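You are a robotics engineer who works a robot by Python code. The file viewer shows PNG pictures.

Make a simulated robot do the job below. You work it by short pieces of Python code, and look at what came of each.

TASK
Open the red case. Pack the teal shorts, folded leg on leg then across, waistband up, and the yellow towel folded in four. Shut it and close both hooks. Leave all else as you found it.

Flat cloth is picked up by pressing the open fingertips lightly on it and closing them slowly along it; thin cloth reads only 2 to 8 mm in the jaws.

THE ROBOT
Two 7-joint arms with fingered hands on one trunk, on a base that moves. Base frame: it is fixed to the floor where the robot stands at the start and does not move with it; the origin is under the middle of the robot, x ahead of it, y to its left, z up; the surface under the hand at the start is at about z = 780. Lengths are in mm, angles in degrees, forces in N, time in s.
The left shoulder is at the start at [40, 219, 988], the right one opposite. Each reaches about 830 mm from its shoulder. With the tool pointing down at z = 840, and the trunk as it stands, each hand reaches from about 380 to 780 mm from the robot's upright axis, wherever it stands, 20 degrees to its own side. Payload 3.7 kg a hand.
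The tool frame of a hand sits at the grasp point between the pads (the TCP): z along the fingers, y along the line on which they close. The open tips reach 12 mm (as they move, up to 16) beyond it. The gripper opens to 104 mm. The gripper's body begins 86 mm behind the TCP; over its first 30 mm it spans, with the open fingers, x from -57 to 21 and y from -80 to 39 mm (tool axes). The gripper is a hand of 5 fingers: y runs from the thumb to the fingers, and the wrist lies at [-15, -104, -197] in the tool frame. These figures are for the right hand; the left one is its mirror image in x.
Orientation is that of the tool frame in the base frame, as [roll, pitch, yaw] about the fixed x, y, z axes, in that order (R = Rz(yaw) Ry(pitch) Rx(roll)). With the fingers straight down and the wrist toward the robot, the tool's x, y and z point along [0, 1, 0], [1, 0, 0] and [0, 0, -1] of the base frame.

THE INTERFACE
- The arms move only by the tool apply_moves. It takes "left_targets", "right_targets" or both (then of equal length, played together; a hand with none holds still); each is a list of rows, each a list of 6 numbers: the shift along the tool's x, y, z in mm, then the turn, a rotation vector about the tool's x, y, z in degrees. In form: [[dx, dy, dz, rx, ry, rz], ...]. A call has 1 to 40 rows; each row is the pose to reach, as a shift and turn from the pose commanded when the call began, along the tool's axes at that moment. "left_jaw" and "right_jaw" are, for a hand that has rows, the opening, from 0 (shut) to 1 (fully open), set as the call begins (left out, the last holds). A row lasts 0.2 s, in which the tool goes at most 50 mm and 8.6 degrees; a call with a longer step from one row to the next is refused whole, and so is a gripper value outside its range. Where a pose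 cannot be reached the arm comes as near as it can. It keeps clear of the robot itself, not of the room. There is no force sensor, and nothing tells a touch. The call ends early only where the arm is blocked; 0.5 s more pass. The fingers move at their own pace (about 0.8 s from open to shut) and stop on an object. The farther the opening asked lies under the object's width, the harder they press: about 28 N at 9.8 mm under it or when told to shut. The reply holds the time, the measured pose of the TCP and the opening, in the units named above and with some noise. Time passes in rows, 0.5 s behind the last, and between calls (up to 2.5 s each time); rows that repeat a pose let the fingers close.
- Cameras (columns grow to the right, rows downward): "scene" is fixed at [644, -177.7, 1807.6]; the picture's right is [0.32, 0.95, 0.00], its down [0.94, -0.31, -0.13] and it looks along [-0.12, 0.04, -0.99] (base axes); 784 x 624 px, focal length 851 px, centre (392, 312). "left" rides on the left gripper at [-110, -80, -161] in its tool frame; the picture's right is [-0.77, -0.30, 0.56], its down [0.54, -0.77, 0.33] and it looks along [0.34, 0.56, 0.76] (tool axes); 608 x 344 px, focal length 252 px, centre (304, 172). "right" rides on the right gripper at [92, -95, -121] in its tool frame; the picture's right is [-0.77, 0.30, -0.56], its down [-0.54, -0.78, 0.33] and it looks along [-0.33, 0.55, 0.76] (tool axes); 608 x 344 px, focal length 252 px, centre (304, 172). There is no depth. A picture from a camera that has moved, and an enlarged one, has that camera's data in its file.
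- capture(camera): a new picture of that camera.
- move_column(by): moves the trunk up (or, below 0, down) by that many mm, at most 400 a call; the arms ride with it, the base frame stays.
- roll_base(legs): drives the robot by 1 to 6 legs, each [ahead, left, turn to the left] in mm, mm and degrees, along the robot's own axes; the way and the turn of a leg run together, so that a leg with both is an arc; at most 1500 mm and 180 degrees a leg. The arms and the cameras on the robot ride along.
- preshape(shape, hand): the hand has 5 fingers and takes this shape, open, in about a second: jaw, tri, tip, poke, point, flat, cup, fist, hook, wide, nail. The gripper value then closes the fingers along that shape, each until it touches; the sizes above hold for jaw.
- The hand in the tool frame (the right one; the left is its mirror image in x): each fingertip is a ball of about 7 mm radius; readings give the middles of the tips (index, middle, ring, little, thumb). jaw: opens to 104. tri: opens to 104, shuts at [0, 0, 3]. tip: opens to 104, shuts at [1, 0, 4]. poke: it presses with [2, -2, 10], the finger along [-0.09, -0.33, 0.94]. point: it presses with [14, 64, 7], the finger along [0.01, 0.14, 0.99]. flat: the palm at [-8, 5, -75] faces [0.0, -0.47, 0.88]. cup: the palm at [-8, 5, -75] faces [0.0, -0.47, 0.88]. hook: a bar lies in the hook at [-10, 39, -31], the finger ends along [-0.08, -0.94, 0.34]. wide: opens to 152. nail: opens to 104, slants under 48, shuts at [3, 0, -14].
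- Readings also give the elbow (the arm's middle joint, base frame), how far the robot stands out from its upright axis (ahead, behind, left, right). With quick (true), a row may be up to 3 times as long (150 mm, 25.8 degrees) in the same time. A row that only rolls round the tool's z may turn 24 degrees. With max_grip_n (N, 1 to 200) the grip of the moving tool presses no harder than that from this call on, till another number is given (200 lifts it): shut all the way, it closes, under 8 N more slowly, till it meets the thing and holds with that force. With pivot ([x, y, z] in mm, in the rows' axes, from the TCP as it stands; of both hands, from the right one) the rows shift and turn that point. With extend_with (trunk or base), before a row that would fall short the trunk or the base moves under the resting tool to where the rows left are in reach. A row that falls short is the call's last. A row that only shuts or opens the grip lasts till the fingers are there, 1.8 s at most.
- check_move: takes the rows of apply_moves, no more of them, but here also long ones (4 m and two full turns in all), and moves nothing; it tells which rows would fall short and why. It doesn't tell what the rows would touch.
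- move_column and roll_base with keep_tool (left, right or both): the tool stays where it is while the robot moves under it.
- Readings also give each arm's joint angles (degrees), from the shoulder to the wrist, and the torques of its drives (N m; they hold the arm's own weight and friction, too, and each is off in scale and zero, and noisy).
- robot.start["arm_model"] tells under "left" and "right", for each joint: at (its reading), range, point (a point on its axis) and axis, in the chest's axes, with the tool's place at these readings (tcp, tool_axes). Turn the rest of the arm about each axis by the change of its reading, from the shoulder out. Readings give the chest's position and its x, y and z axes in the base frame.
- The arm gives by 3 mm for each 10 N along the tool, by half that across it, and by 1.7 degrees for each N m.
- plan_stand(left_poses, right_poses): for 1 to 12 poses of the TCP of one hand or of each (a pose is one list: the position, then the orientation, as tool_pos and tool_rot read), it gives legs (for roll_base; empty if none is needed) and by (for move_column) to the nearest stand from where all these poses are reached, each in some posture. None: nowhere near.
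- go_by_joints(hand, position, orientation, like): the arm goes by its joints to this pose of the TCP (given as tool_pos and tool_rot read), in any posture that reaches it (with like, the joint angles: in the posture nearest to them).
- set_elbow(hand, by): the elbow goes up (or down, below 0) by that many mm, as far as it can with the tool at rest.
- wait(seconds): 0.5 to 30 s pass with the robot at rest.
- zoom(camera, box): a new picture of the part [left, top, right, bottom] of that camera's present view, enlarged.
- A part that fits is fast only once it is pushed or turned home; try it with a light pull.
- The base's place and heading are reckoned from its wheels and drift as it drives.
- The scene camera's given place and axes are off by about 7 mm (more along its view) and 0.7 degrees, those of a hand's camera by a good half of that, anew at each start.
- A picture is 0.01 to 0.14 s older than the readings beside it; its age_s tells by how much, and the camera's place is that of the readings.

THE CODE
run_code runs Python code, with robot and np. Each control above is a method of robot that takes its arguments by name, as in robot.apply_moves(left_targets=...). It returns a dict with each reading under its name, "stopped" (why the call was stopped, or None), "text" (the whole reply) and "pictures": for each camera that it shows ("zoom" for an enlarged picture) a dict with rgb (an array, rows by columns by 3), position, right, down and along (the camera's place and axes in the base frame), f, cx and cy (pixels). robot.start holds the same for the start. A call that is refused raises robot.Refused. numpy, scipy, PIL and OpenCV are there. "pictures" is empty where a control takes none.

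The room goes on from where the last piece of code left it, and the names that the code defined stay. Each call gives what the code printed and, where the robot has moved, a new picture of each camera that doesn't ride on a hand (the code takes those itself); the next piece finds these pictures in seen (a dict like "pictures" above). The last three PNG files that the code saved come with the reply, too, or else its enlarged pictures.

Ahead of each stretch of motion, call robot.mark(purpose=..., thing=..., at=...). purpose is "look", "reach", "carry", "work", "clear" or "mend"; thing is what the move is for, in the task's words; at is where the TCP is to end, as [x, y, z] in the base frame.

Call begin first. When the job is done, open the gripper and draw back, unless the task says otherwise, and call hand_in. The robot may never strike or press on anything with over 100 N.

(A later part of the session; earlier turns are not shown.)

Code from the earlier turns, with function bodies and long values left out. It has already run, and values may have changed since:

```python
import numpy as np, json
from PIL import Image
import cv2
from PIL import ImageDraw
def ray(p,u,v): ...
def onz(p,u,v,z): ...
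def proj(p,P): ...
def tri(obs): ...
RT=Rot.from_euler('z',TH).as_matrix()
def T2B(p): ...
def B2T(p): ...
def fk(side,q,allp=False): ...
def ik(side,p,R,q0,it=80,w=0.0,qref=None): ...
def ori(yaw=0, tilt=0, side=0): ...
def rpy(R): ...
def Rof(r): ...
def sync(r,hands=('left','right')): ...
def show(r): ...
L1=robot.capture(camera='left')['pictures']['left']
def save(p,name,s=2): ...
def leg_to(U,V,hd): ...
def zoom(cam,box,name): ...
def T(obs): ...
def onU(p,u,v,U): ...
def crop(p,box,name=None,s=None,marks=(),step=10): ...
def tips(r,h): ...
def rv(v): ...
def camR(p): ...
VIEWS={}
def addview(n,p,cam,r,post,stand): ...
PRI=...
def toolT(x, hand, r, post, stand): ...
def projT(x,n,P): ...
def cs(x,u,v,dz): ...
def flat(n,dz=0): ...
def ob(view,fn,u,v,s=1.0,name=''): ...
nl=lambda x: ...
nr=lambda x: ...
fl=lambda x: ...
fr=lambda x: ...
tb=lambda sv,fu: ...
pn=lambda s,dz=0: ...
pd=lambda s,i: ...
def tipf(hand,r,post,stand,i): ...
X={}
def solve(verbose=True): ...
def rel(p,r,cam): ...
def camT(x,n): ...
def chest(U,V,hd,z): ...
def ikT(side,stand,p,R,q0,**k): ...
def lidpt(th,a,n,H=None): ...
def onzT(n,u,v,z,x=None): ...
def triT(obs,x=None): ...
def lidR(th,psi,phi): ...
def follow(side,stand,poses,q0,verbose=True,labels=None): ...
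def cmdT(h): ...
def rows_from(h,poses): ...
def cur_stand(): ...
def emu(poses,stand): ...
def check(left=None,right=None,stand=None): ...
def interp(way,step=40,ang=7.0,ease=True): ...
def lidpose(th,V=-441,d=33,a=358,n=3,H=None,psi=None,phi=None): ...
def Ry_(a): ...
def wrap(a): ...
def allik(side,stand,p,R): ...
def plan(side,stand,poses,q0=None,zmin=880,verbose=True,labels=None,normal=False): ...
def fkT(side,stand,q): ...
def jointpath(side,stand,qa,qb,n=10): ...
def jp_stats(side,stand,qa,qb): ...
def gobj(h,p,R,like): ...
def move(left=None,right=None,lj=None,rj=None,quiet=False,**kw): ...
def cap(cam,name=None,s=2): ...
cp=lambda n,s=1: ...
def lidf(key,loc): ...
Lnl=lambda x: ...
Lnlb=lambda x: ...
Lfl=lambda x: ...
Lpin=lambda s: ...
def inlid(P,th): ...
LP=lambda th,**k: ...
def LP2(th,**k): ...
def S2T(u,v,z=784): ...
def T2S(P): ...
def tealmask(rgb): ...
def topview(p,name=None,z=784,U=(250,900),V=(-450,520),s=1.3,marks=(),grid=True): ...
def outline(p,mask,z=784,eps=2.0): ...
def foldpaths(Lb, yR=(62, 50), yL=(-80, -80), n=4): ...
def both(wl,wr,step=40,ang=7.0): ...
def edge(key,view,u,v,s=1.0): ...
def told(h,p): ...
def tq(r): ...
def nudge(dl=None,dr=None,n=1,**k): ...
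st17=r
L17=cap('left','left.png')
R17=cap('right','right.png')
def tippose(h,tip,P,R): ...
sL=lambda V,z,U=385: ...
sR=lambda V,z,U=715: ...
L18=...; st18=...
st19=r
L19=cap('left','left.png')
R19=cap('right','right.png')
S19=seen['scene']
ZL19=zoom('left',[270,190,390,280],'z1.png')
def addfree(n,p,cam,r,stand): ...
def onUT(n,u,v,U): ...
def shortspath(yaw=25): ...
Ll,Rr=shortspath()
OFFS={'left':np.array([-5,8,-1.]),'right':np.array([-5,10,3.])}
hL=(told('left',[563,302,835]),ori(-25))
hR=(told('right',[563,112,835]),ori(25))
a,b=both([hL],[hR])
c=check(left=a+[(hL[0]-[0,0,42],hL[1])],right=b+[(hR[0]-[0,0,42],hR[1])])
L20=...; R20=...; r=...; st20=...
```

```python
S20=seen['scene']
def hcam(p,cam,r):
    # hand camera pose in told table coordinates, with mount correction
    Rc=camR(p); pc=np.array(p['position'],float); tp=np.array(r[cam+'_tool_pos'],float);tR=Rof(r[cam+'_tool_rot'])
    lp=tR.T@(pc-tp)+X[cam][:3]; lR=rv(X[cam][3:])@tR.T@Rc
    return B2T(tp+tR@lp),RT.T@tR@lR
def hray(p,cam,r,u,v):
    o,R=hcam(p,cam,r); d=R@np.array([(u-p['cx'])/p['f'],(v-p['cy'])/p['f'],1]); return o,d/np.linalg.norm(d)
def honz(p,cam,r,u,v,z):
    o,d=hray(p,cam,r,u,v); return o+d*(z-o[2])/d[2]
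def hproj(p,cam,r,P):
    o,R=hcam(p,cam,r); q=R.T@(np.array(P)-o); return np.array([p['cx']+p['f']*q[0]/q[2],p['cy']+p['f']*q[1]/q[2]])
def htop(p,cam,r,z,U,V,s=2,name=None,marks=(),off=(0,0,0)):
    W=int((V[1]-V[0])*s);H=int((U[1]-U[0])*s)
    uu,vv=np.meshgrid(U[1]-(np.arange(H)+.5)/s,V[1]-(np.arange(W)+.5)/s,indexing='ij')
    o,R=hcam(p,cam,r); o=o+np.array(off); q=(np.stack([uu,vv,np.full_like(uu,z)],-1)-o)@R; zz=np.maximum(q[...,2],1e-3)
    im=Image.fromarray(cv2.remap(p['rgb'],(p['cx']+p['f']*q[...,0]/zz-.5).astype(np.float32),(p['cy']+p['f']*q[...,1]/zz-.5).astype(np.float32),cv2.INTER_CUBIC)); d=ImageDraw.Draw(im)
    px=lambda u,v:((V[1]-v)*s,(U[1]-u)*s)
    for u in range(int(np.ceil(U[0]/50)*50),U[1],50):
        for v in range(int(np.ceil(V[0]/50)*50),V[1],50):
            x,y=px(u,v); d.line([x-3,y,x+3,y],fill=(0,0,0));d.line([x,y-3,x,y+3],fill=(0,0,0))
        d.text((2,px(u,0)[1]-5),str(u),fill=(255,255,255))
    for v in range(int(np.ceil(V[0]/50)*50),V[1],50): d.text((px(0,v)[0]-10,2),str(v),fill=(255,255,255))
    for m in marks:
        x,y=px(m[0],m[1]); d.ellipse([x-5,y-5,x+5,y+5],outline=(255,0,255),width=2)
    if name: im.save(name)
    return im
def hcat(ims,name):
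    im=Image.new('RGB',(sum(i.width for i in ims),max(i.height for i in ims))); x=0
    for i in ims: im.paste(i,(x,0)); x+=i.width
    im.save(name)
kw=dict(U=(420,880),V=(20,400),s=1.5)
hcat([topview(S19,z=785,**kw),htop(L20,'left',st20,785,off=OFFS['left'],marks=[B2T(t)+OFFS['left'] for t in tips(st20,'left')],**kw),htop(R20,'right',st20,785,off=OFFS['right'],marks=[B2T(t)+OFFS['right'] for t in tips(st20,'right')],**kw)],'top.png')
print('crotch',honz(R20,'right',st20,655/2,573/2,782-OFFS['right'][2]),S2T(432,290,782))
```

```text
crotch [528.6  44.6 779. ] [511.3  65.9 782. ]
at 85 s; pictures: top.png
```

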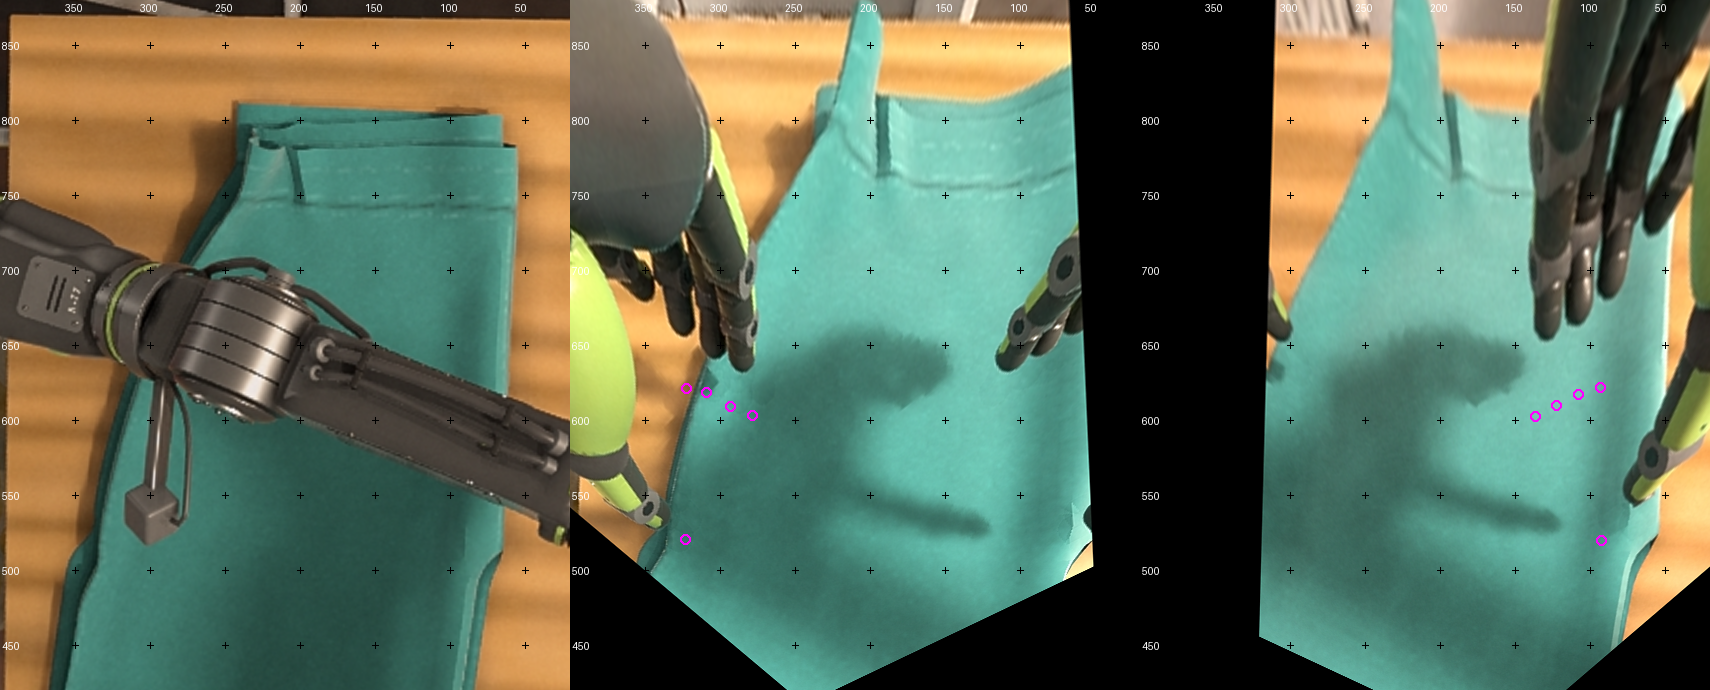

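```python
OFFS={'left':np.array([-5,8,-1.]),'right':np.array([-11,16,3.])}
RL=ori(-19); RR=ori(17)
a,b=both([(told('left',[566,305,806]),RL),(told('left',[566,305,794]),RL)],[(told('right',[566,110,806]),RR),(told('right',[566,110,794]),RR)],step=14)
c=check(left=a,right=b)
r=move(left=a,right=b,quiet=True); tq(r)
ZL=zoom('left',[220,130,420,344],'z1.png'); ZR=zoom('right',[280,90,480,300],'z2.png')
```

```text
every row is in reach
left fingertips at the last pose, as now bent (base frame): [[667.0, 79.0, 791.0], [677.0, 93.0, 791.0], [688.0, 106.0, 795.0], [694.0, 119.0, 808.0], [596.0, 140.0, 792.0]]
right fingertips at the last pose, as now bent (base frame): [[624.0, -78.0, 787.0], [625.0, -95.0, 787.0], [625.0, -111.0, 791.0], [624.0, -126.0, 805.0], [531.0, -83.0, 788.0]]
   err left [ 0.2 -0.2  3.2] w 78.1
   err right [-0.6 -0.4  0.3] w 78.7
left tq [17.61, 0.14, 3.64, 0.75, -0.49, -0.05, 0.0] tips [[-5.3, 46.2, 4.2], [10.6, 45.6, 3.9], [28.6, 47.4, 0.4], [41.6, 44.0, -12.8], [0.3, -47.4, 3.1]]
right tq [14.52, 0.37, 7.23, 0.15, -0.4, 0.45, -0.15] tips [[5.8, 46.2, 4.4], [-11.8, 46.1, 4.0], [-26.7, 46.9, -0.2], [-41.9, 45.2, -13.7], [0.6, -47.5, 2.5]]
at 87 s; pictures: scene, z1.png, z2.png
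```

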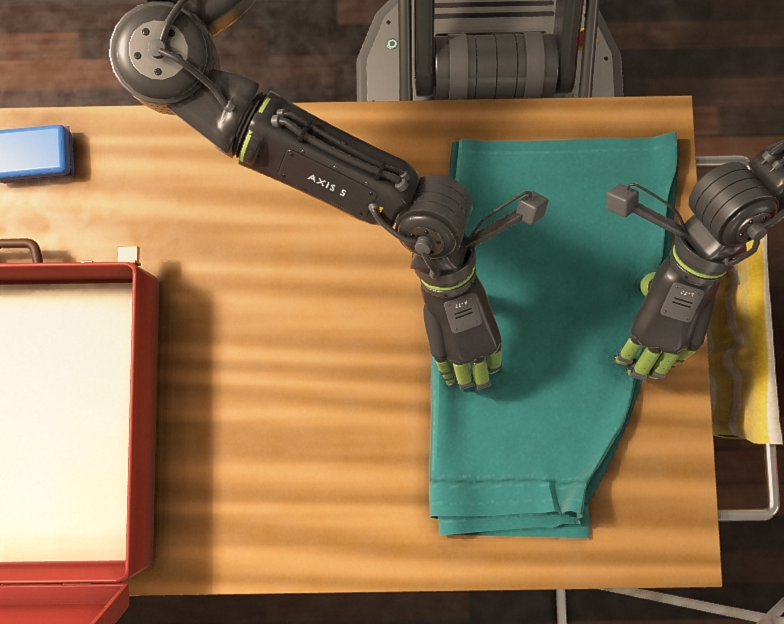

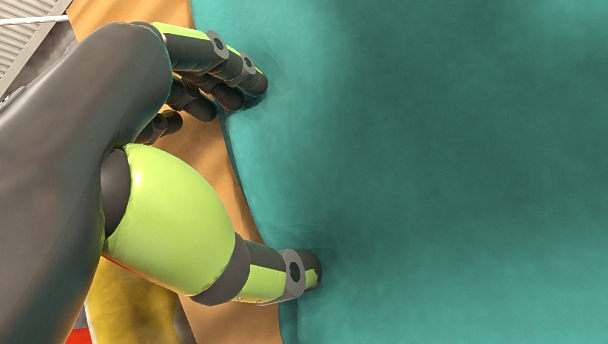

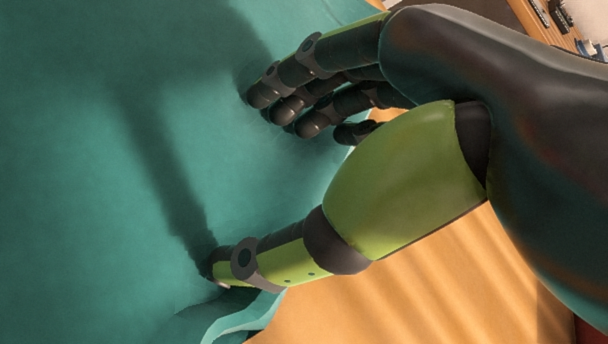

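```python
r=nudge([0,0,0.7],[0,0,-2.3])
t0=r['t']
r=nudge([0,0,0],[0,0,0],lj=0,rj=0,max_grip_n=7.5); print(r['t']-t0); tq(r)
ZL=zoom('left',[220,130,420,344],'z1.png'); ZR=zoom('right',[280,90,480,300],'z2.png')
```

```text
err left [ 0.3 -0.3  2.5] w 77.6
   err right [-0.4 -0.1  1.3] w 78.4
   err left [ 0.7 -0.2  2.4] w 62.2
   err right [-0.4  0.4  1.3] w 65.5
0.6999999999999886
left tq [17.69, 0.32, 3.44, 0.51, -0.18, -0.13, -0.01] tips [[-5.9, 37.4, 3.2], [10.8, 40.3, 1.8], [27.3, 38.1, -0.5], [42.0, 36.1, -9.7], [0.2, -40.3, 2.6]]
right tq [13.15, 1.0, 6.18, 0.11, -0.37, 0.16, -0.13] tips [[5.3, 37.9, 3.7], [-11.4, 39.6, 3.4], [-27.0, 36.9, -0.3], [-41.7, 38.9, -12.2], [-1.1, -41.9, 3.3]]
at 89 s; pictures: scene, z1.png, z2.png
```

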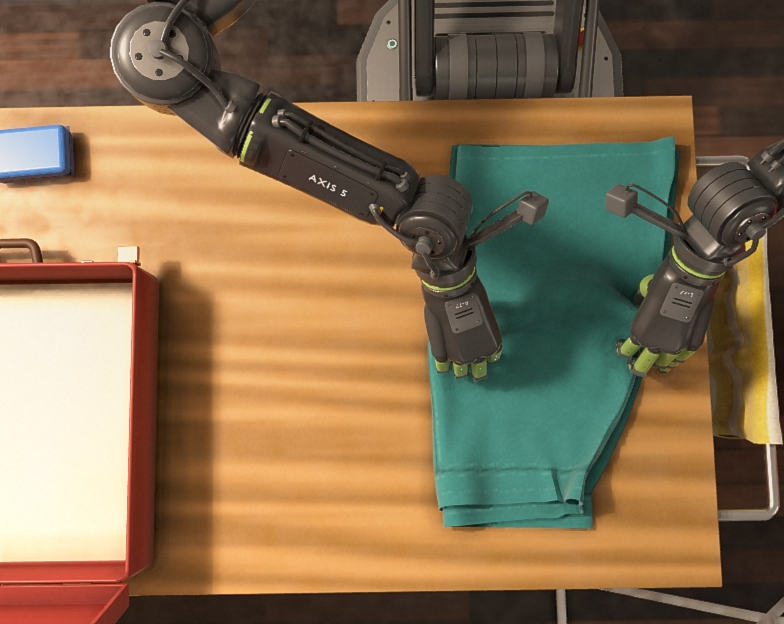

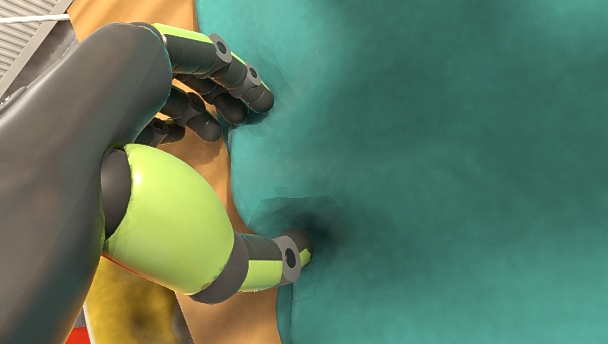

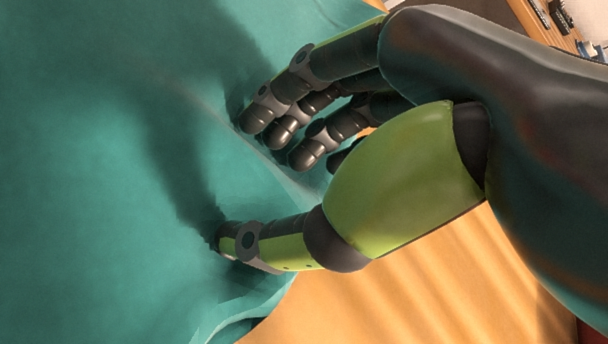

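```python
r=nudge([0,0,0],[0,0,-0.5],n=4); tq(r)
ZL=zoom('left',[220,130,420,344],'z1.png'); ZR=zoom('right',[280,90,480,300],'z2.png')
```

```text
err left [ 0.2 -1.2  2.4] w 21.8
   err right [-0.6  1.4  3.1] w 0.8
left tq [18.11, 1.1, 3.09, 0.2, -0.32, -0.43, -0.1] tips [[-5.9, 8.0, 2.9], [10.3, 24.0, 4.1], [26.9, 11.3, 0.3], [42.6, 42.8, -12.1], [-0.6, -14.5, 2.3]]
right tq [12.61, 1.93, 5.44, -0.31, -0.47, -0.25, -0.25] tips [[5.9, 7.9, 4.2], [-11.8, 4.9, 3.8], [-27.9, -0.1, 1.3], [-41.5, 2.4, -12.2], [0.8, -11.7, 2.4]]
at 92 s; pictures: scene, z1.png, z2.png
```

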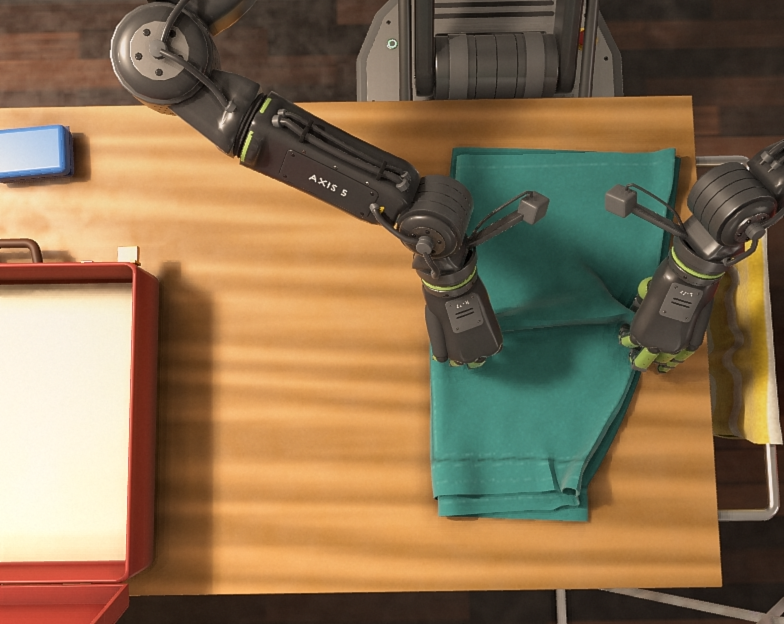

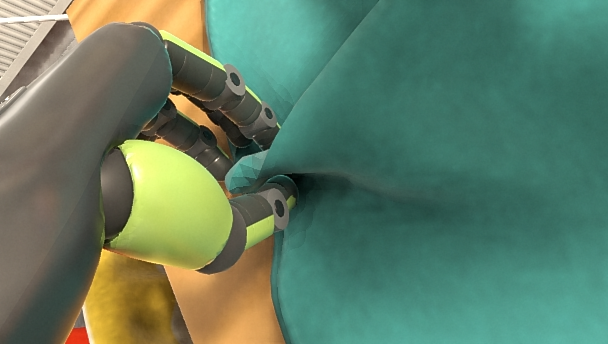

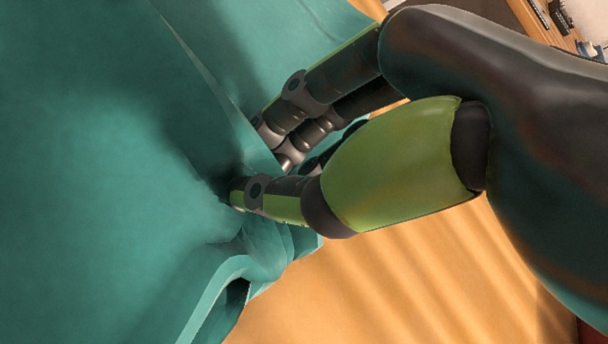

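```python
r=nudge([0,0,0],[0,0,0],n=2,lj=0,rj=0,max_grip_n=200); tq(r)
robot.mark(purpose='work',thing='teal shorts (fold across by lifting at the mid-line)',at=list(T2B([580,208,1120])))
pl,_=cmdT('left'); pr,_=cmdT('right')
r=move(left=[(pl+[0,0,z],RL) for z in (6,18,34,50)],right=[(pr+[0,0,z],RR) for z in (6,18,34,50)],quiet=True); tq(r); st21=r
L21=cap('left','left.png');R21=cap('right','right.png')
```

```text
err left [ 0.2 -2.   3.4] w 14.3
   err right [-0.4  1.   3.5] w 0.0
left tq [17.74, 1.5, 3.27, 0.32, -0.23, -0.36, -0.11] tips [[-7.9, 9.0, 4.3], [11.4, 16.6, 2.1], [26.9, 9.0, 0.3], [42.5, 39.4, -10.8], [1.2, -6.5, -0.4]]
right tq [11.6, 1.78, 5.29, -0.54, -0.36, -0.26, -0.24] tips [[6.9, 8.2, 4.4], [-12.2, 4.0, 4.1], [-27.9, -0.1, 1.3], [-41.5, 2.4, -12.2], [1.3, -9.7, 2.5]]
   err left [-0.5 -0.5  0.2] w 4.5
   err right [-0.6  0.6 -1. ] w 0.0
left tq [22.04, 1.38, 5.07, 0.03, -1.03, -0.06, -0.11] tips [[-8.7, 7.5, 6.0], [11.1, 12.8, 3.1], [27.2, 2.8, -0.1], [43.2, 39.9, -12.4], [1.8, -6.5, 2.0]]
right tq [15.4, 1.53, 7.8, -0.59, -0.63, -0.08, -0.22] tips [[5.8, 7.9, 5.2], [-6.8, 3.5, 5.3], [-27.9, -0.1, 1.3], [-41.5, 2.4, -12.2], [3.5, -8.7, 2.3]]
at 95 s; pictures: scene, left.png, right.png
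```

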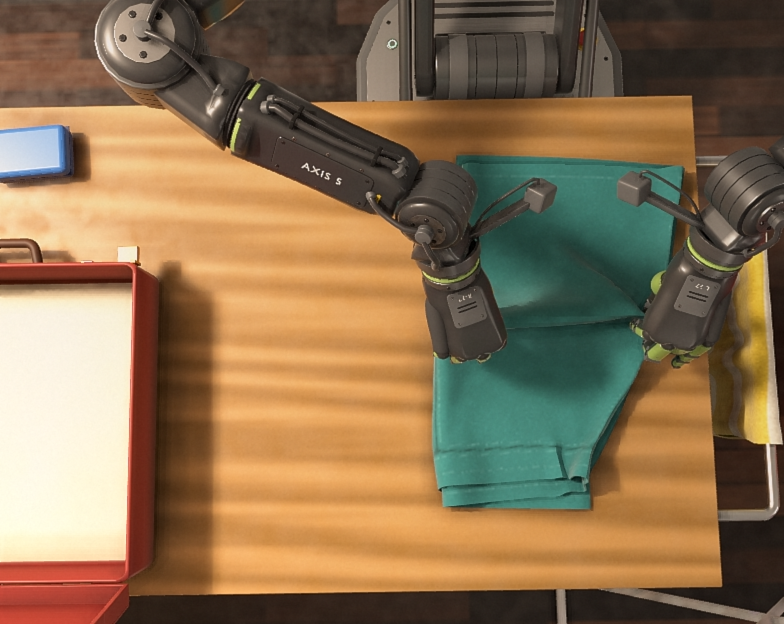

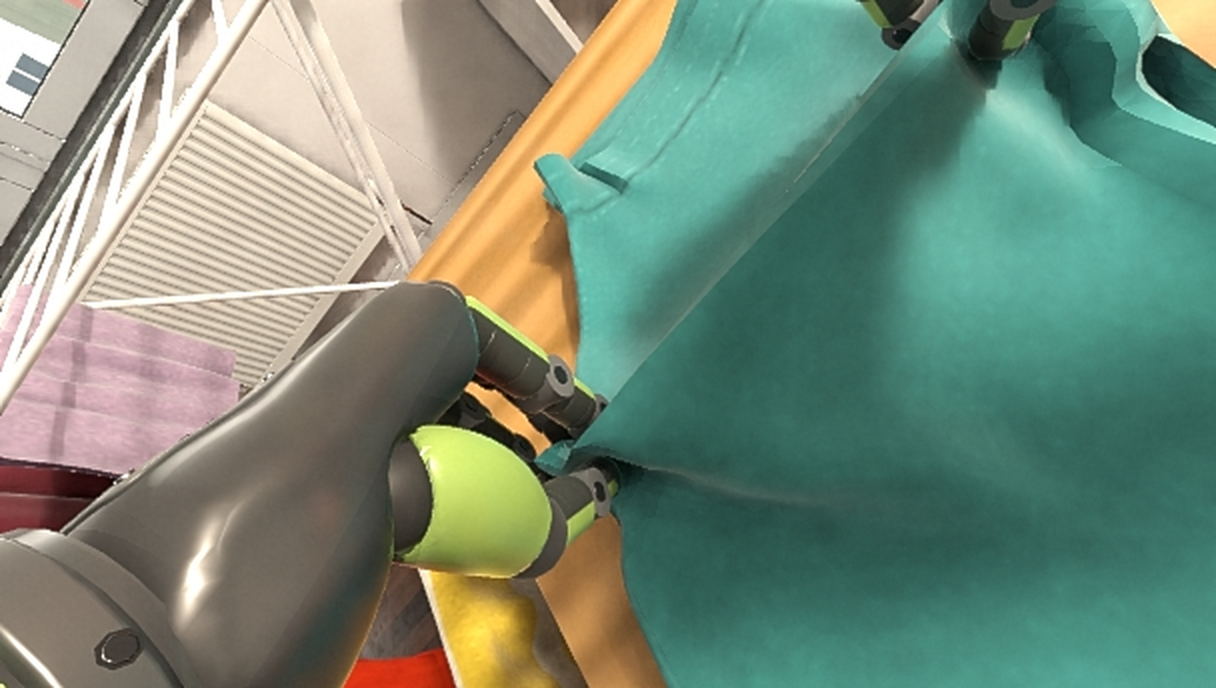

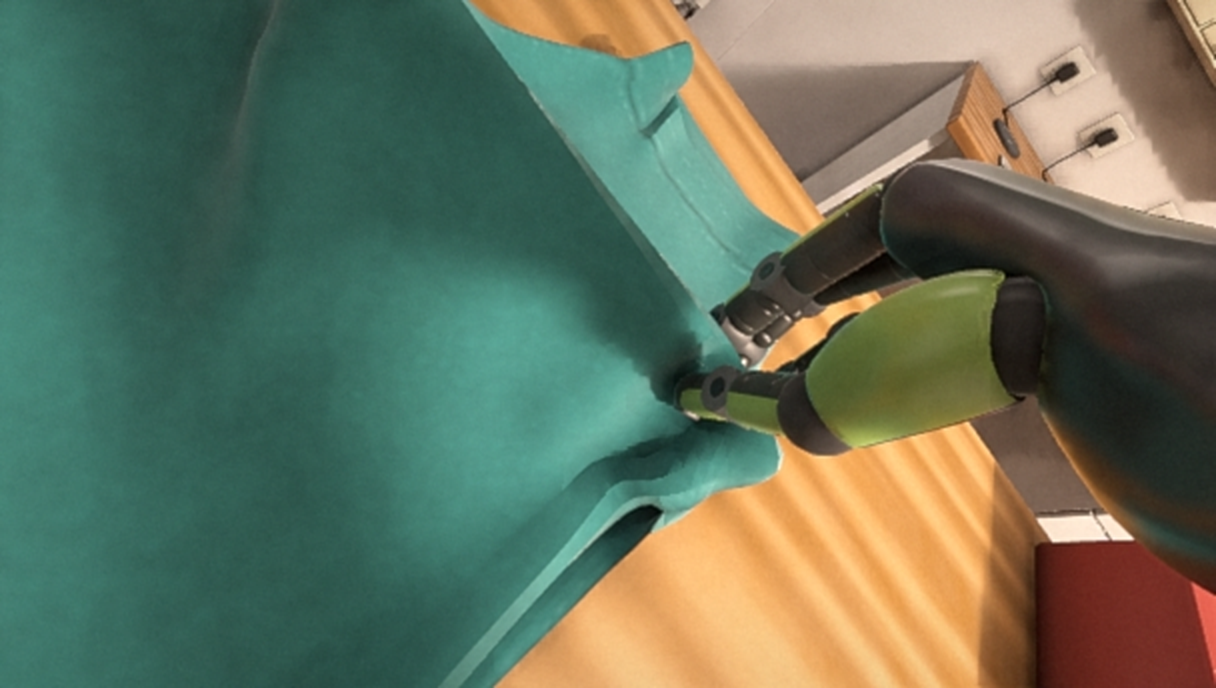

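```python
r=move(left=[(pl+[0,0,z],RL) for z in (62,85,110,130,140)],right=[(pr+[0,0,z],RR) for z in (62,85,110,130,140)],quiet=True); tq(r); st22=r
L22=cap('left','left.png');R22=cap('right','right.png'); ZS=zoom('scene',[400,170,720,500],'z1.png')
```

```text
err left [-0.8  0.2 -0.8] w 4.2
   err right [-0.4  0.8  0. ] w 0.0
left tq [22.74, 0.45, 4.96, -0.68, -1.12, -0.06, -0.1] tips [[-8.7, 7.5, 6.0], [11.5, 13.9, 3.1], [27.2, 2.8, -0.1], [43.2, 39.9, -12.4], [1.4, -5.9, 1.2]]
right tq [14.92, 1.58, 7.54, -1.84, -0.78, -0.08, -0.3] tips [[5.8, 7.9, 5.2], [-6.8, 3.5, 5.3], [-27.9, -0.1, 1.3], [-41.5, 2.4, -12.2], [3.5, -8.7, 2.3]]
at 96 s; pictures: scene, left.png, right.png, z1.png
```

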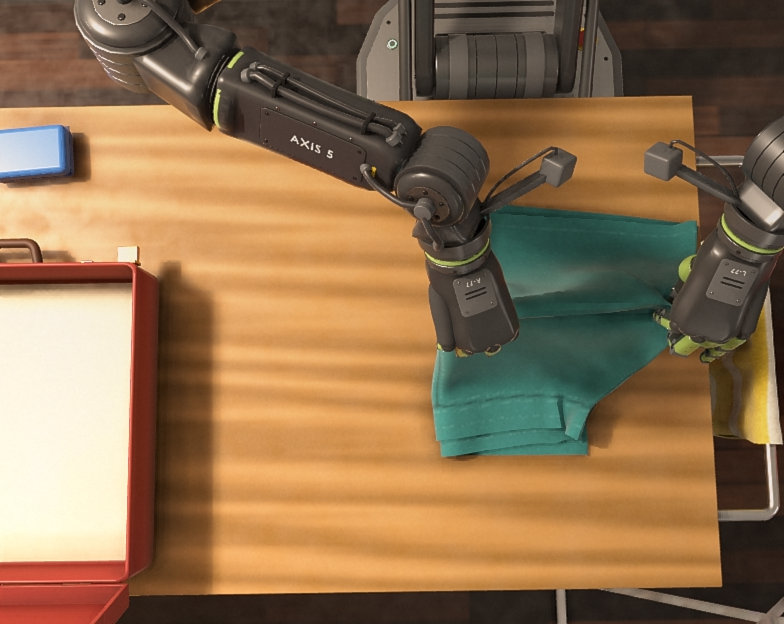

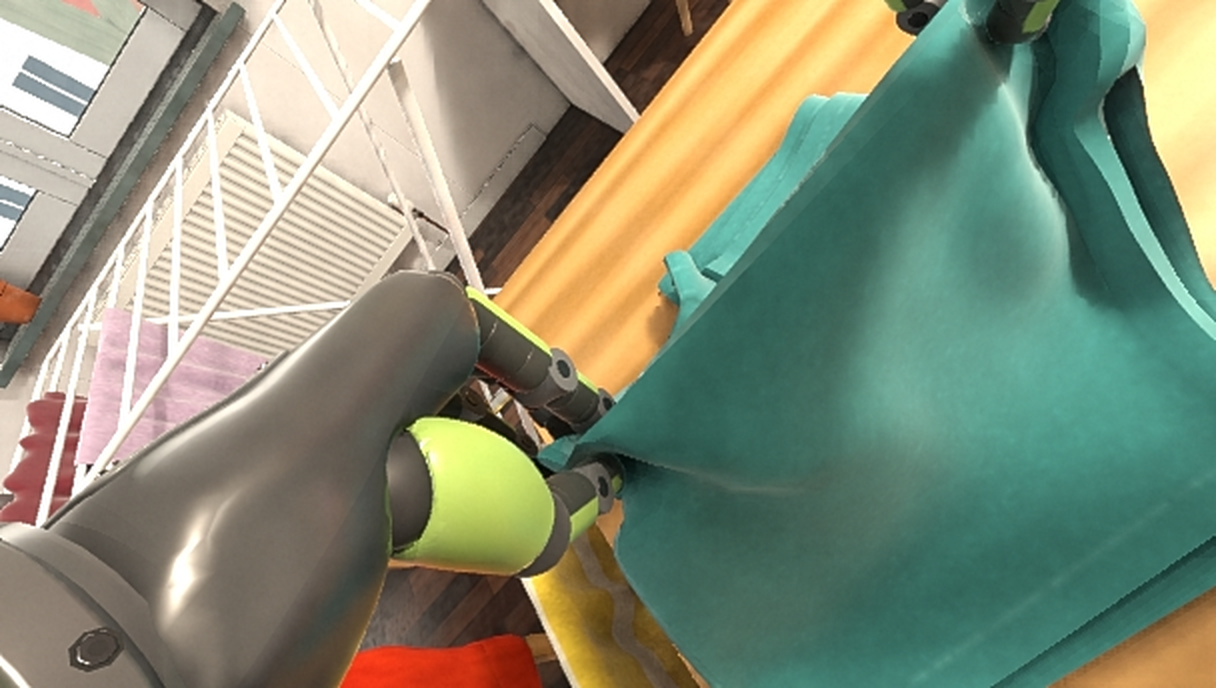

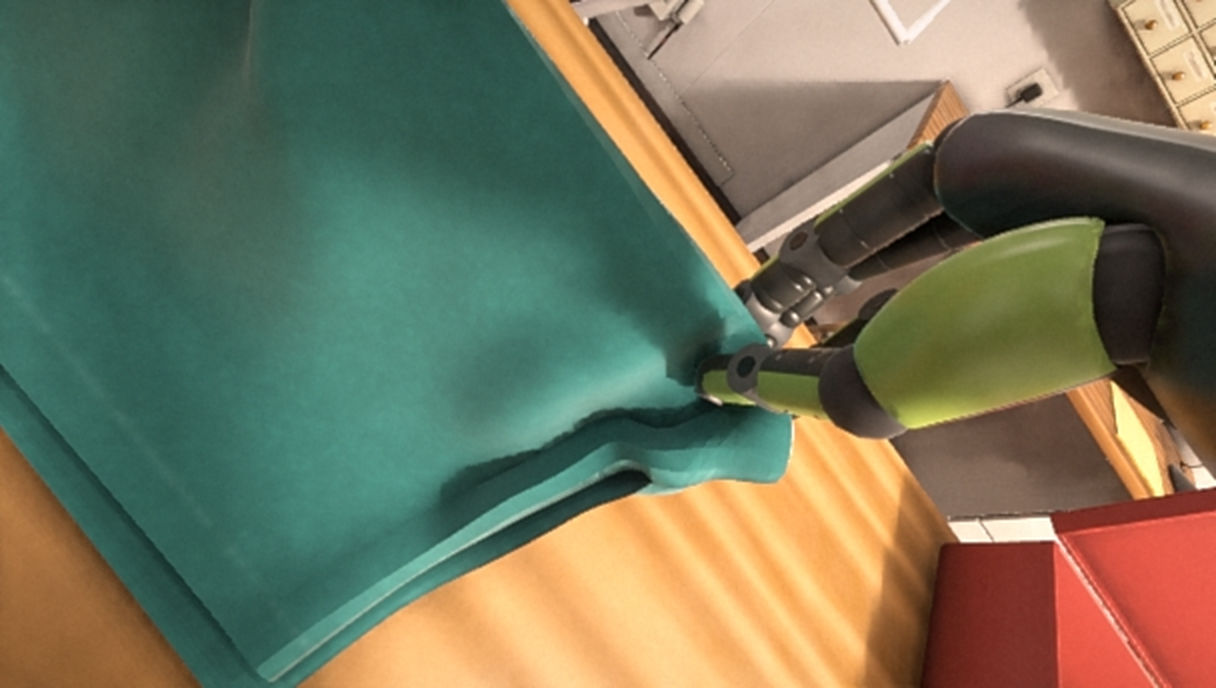

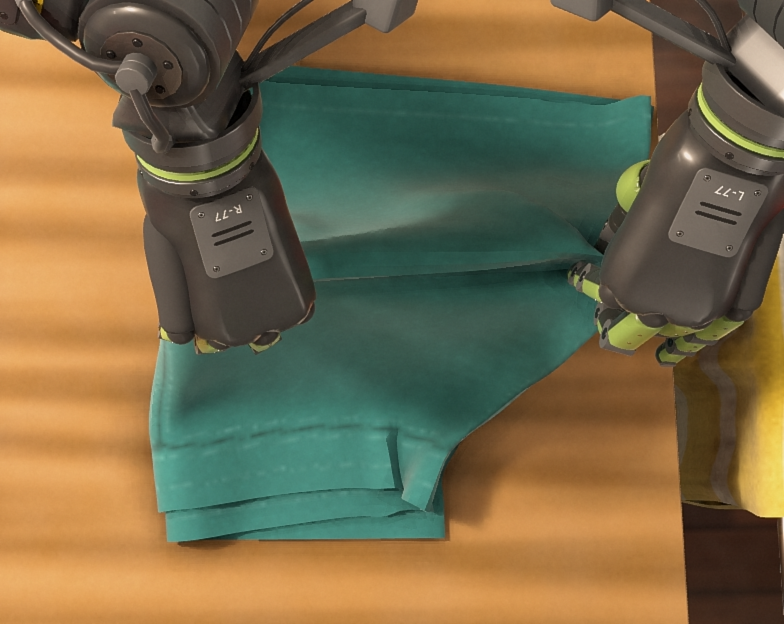

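```python
oL=lambda t:ori(-19,t); oR=lambda t:ori(17,t)
a,b=both([(told('left',[566,305,1030]),oL(5)),(told('left',[580,305,1142]),oL(12))],[(told('right',[566,110,1030]),oR(5)),(told('right',[580,110,1142]),oR(12))],step=32)
c=check(left=a,right=b)
r=move(left=a,right=b); st23=r
S23=cap('scene','a.png',1); L23=cap('left','left.png');R23=cap('right','right.png')
```

```text
every row is in reach
left fingertips at the last pose, as now bent (base frame): [[649.0, 96.0, 1139.0], [664.0, 108.0, 1143.0], [665.0, 129.0, 1144.0], [701.0, 121.0, 1163.0], [642.0, 112.0, 1141.0]]
right fingertips at the last pose, as now bent (base frame): [[600.0, -82.0, 1136.0], [596.0, -95.0, 1135.0], [591.0, -116.0, 1138.0], [590.0, -130.0, 1151.0], [583.0, -84.0, 1134.0]]
t 98.5 stopped: None | base [98.5, 193.5, -18.9] T [ 35.8 214.2] chest z 1085.4
  left T [ 584.7  297.4 1142.8] rpyT [167.9  -0.3  70.9] w 4.2 q [107.9  35.1 -70.5  95.6  73.7 -82.4  43.1] elbowT [ 340.7  591.8 1176. ]
  right T [ 590.7   94.5 1138. ] rpyT [168.3   0.  107.1] w 0.0 q [113.8  37.1 -80.3  93.7  79.  -75.2  42. ] elbowT [ 310.9 -188.2 1196. ]
   err left [-0.3  0.4 -0.2] w 4.2
   err right [-0.3  0.5 -1. ] w 0.0
at 101 s; pictures: scene, a.png, left.png, right.png
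```

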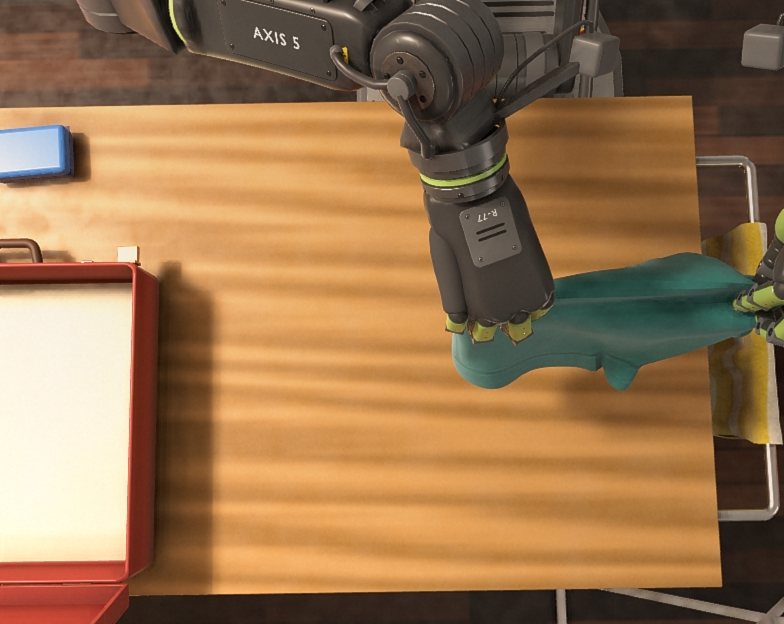

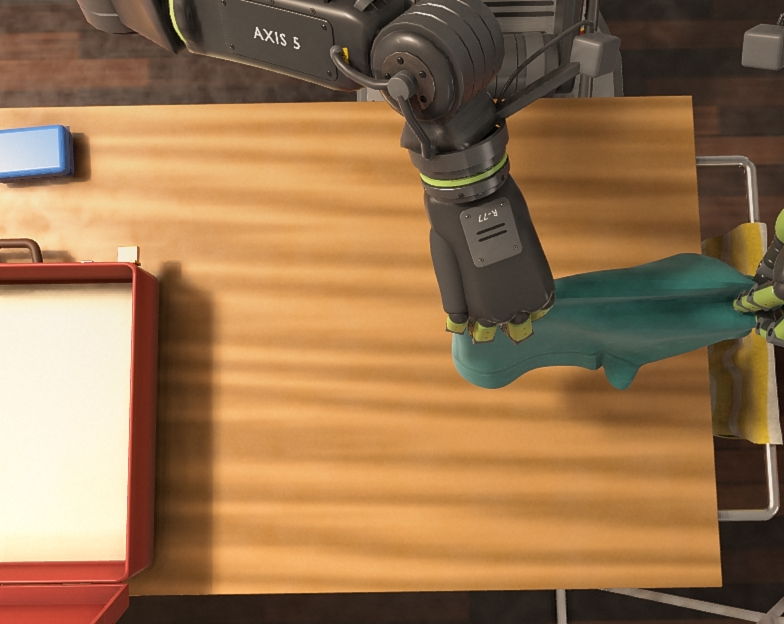

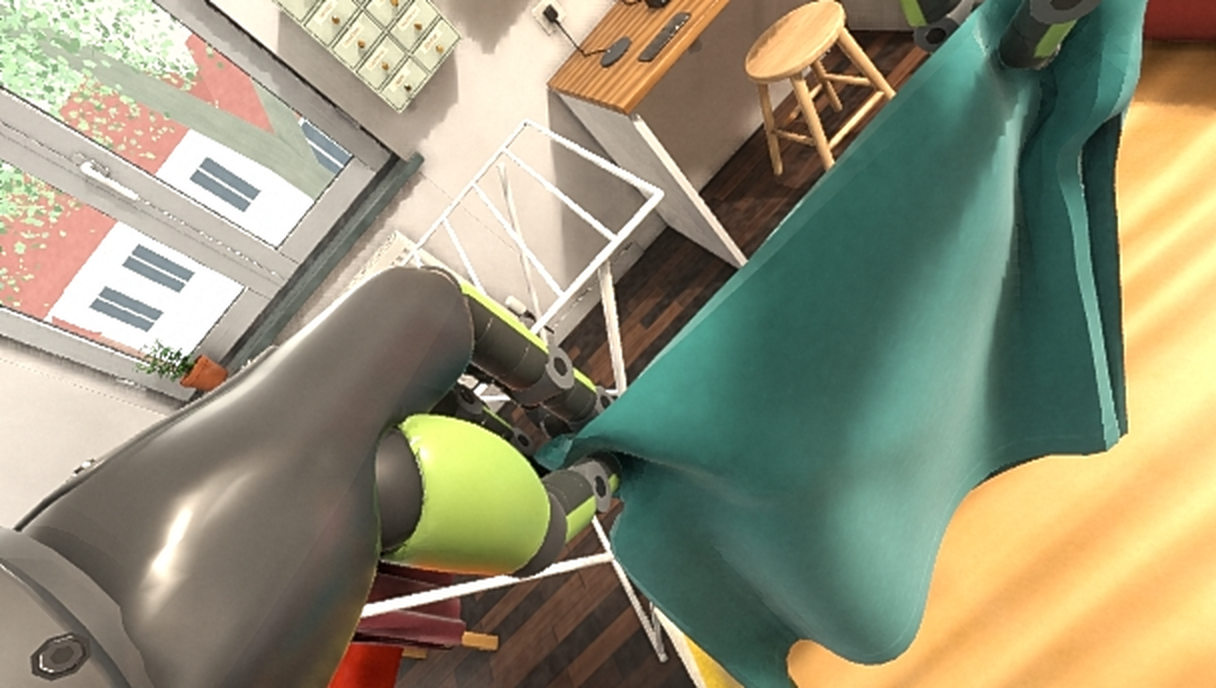

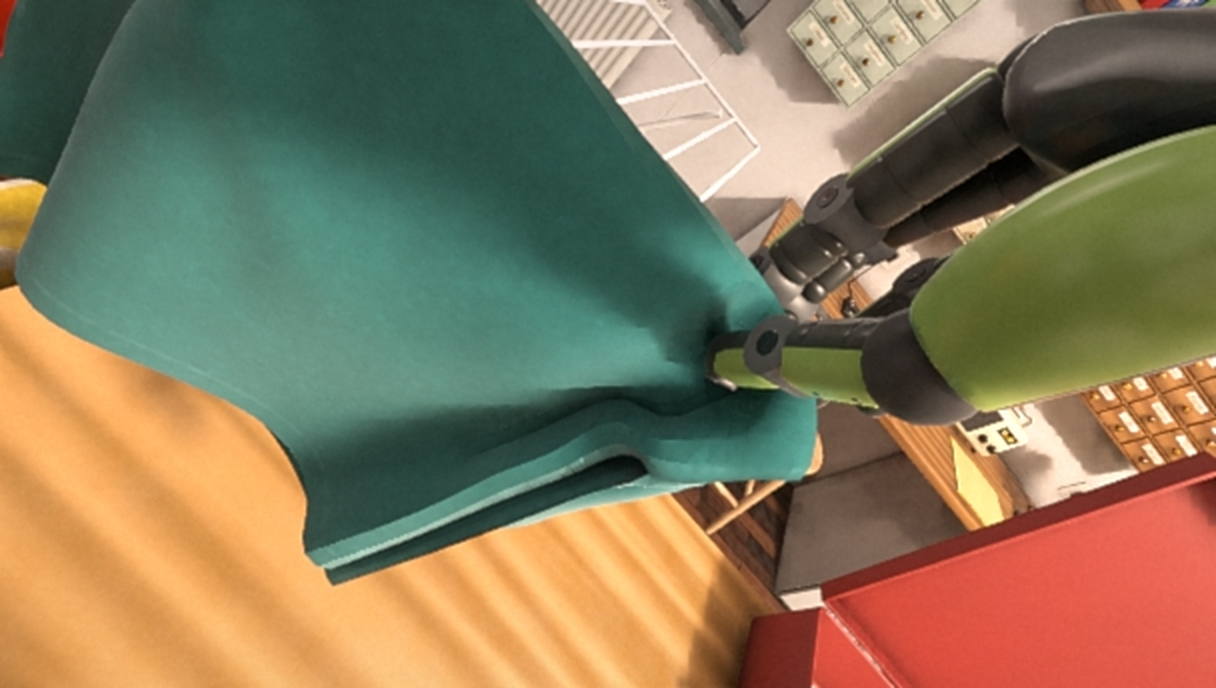

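```python
robot.mark(purpose='carry',thing='teal shorts (into the red case)',at=list(T2B([570,-455,805])))
b0=B2T([*r['robot x, y, heading'][:2],0]); hd=cur_stand()[2]
r=robot.roll_base(legs=[leg_to(b0[0]-2,b0[1]-660,hd)]); show(r); sync(r); st24=r
L24=cap('left','left.png');R24=cap('right','right.png')
```

```text
t 105.0 stopped: None | base [-91.2, -434.9, -18.1] T [  43.8 -442.2] chest z 1085.6
  left T [ 589.2 -348.3 1142.2] rpyT [167.9   0.1  71.4] w 3.9 q [107.8  35.2 -70.5  95.7  73.7 -82.2  43.3] elbowT [ 343.2  -57.6 1175. ]
  right T [ 597.1 -551.5 1138.4] rpyT [168.3   0.1 107.6] w 0.0 q [113.8  37.1 -80.4  93.7  78.9 -75.2  42. ] elbowT [ 319.1 -838.8 1196.3]
at 106 s; pictures: scene, left.png, right.png
```

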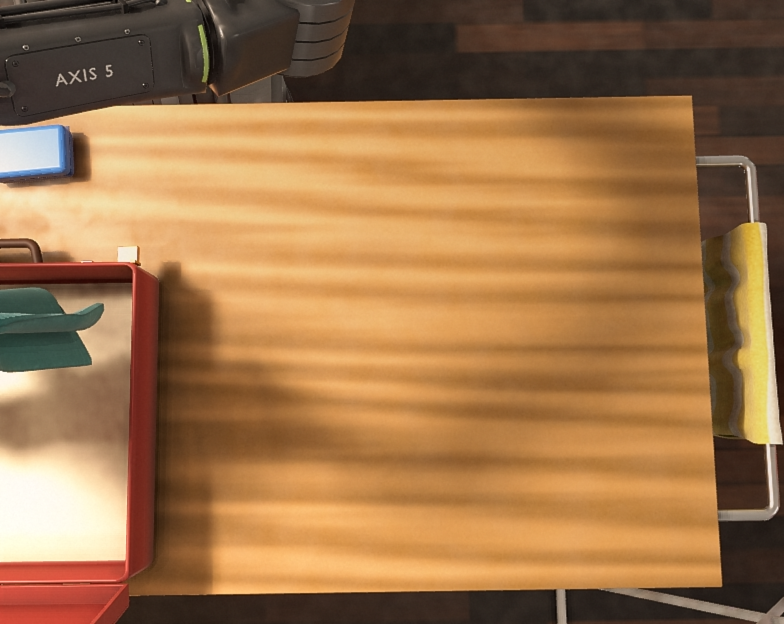

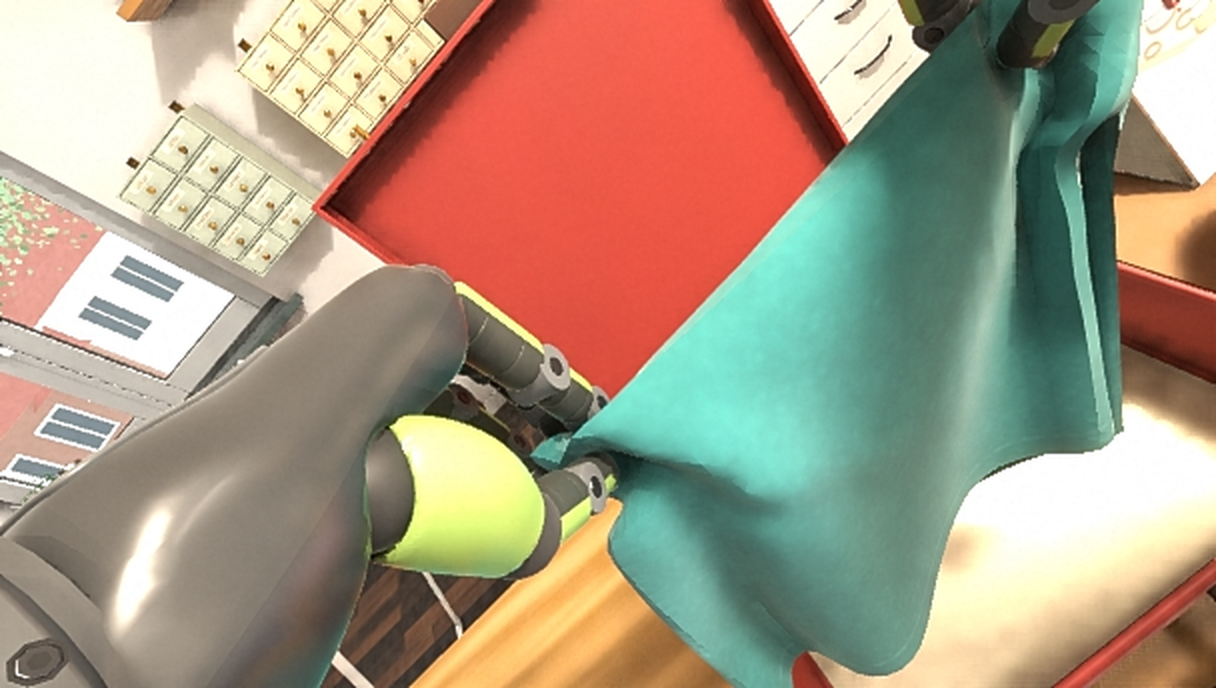

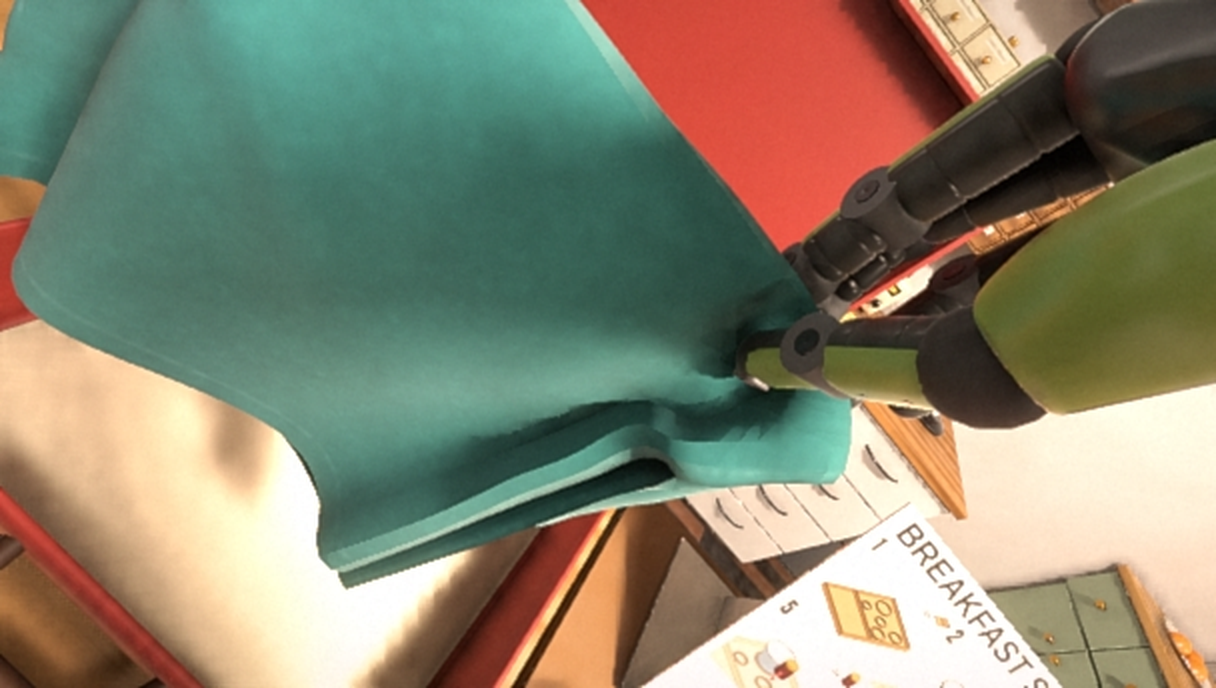

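```python
S24=seen['scene']
def case_lines(th=100.):
    x=X; W=x['case'][3]; D=x['case'][4]; zr=x['lb'][2]-1; L=[]
    def rect(f,pts_): 
        for i in range(len(pts_)): L.append((f(pts_[i]),f(pts_[(i+1)%len(pts_)])))
    b=lambda p:cs(x,*p)
    rect(b,[(3,W-3,zr),(D-2,W-3,zr),(D-2,-W+3,zr),(3,-W+3,zr)])
    zf=785-x['case'][5]; rect(b,[(9,W-9,zf),(D-8,W-9,zf),(D-8,-W+9,zf),(9,-W+9,zf)])
    h=np.array([x['hinge'][0],0,x['hinge'][1]]); l=lambda p:cs(x,*(h+rv([0,th,0])@(np.array(p,float)-h)))
    rect(l,[(0,W,x['lb'][2]),(D,W,x['lb'][2]),(D,-W,x['lb'][2]),(0,-W,x['lb'][2])])
    rect(l,[(0,x['tab'][0],x['tab'][2]),(-x['tab'][1],x['tab'][0],x['tab'][2]),(-x['tab'][1],-x['tab'][0],x['tab'][2]),(0,-x['tab'][0],x['tab'][2])])
    return L
def overlay(p,cam,r,lines,off,name=None,s=2):
    im=Image.fromarray(p['rgb']).resize((p['rgb'].shape[1]*s,p['rgb'].shape[0]*s),Image.LANCZOS); d=ImageDraw.Draw(im); o,R=hcam(p,cam,r); o=o+np.array(off)
    for a,b in lines:
        Q=(np.linspace(a,b,40)-o)@R; Q=Q[Q[:,2]>20]
        if len(Q)>1: d.line([(s*(p['cx']+p['f']*q[0]/q[2]),s*(p['cy']+p['f']*q[1]/q[2])) for q in Q],fill=(0,0,255),width=1)
    if name: im.save(name)
    return im
overlay(L24,'left',st24,case_lines(),[0,0,0],'left.png'); overlay(R24,'right',st24,case_lines(),[0,0,0],'right.png')
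```

```text
at 106 s; pictures: left.png, right.png
```

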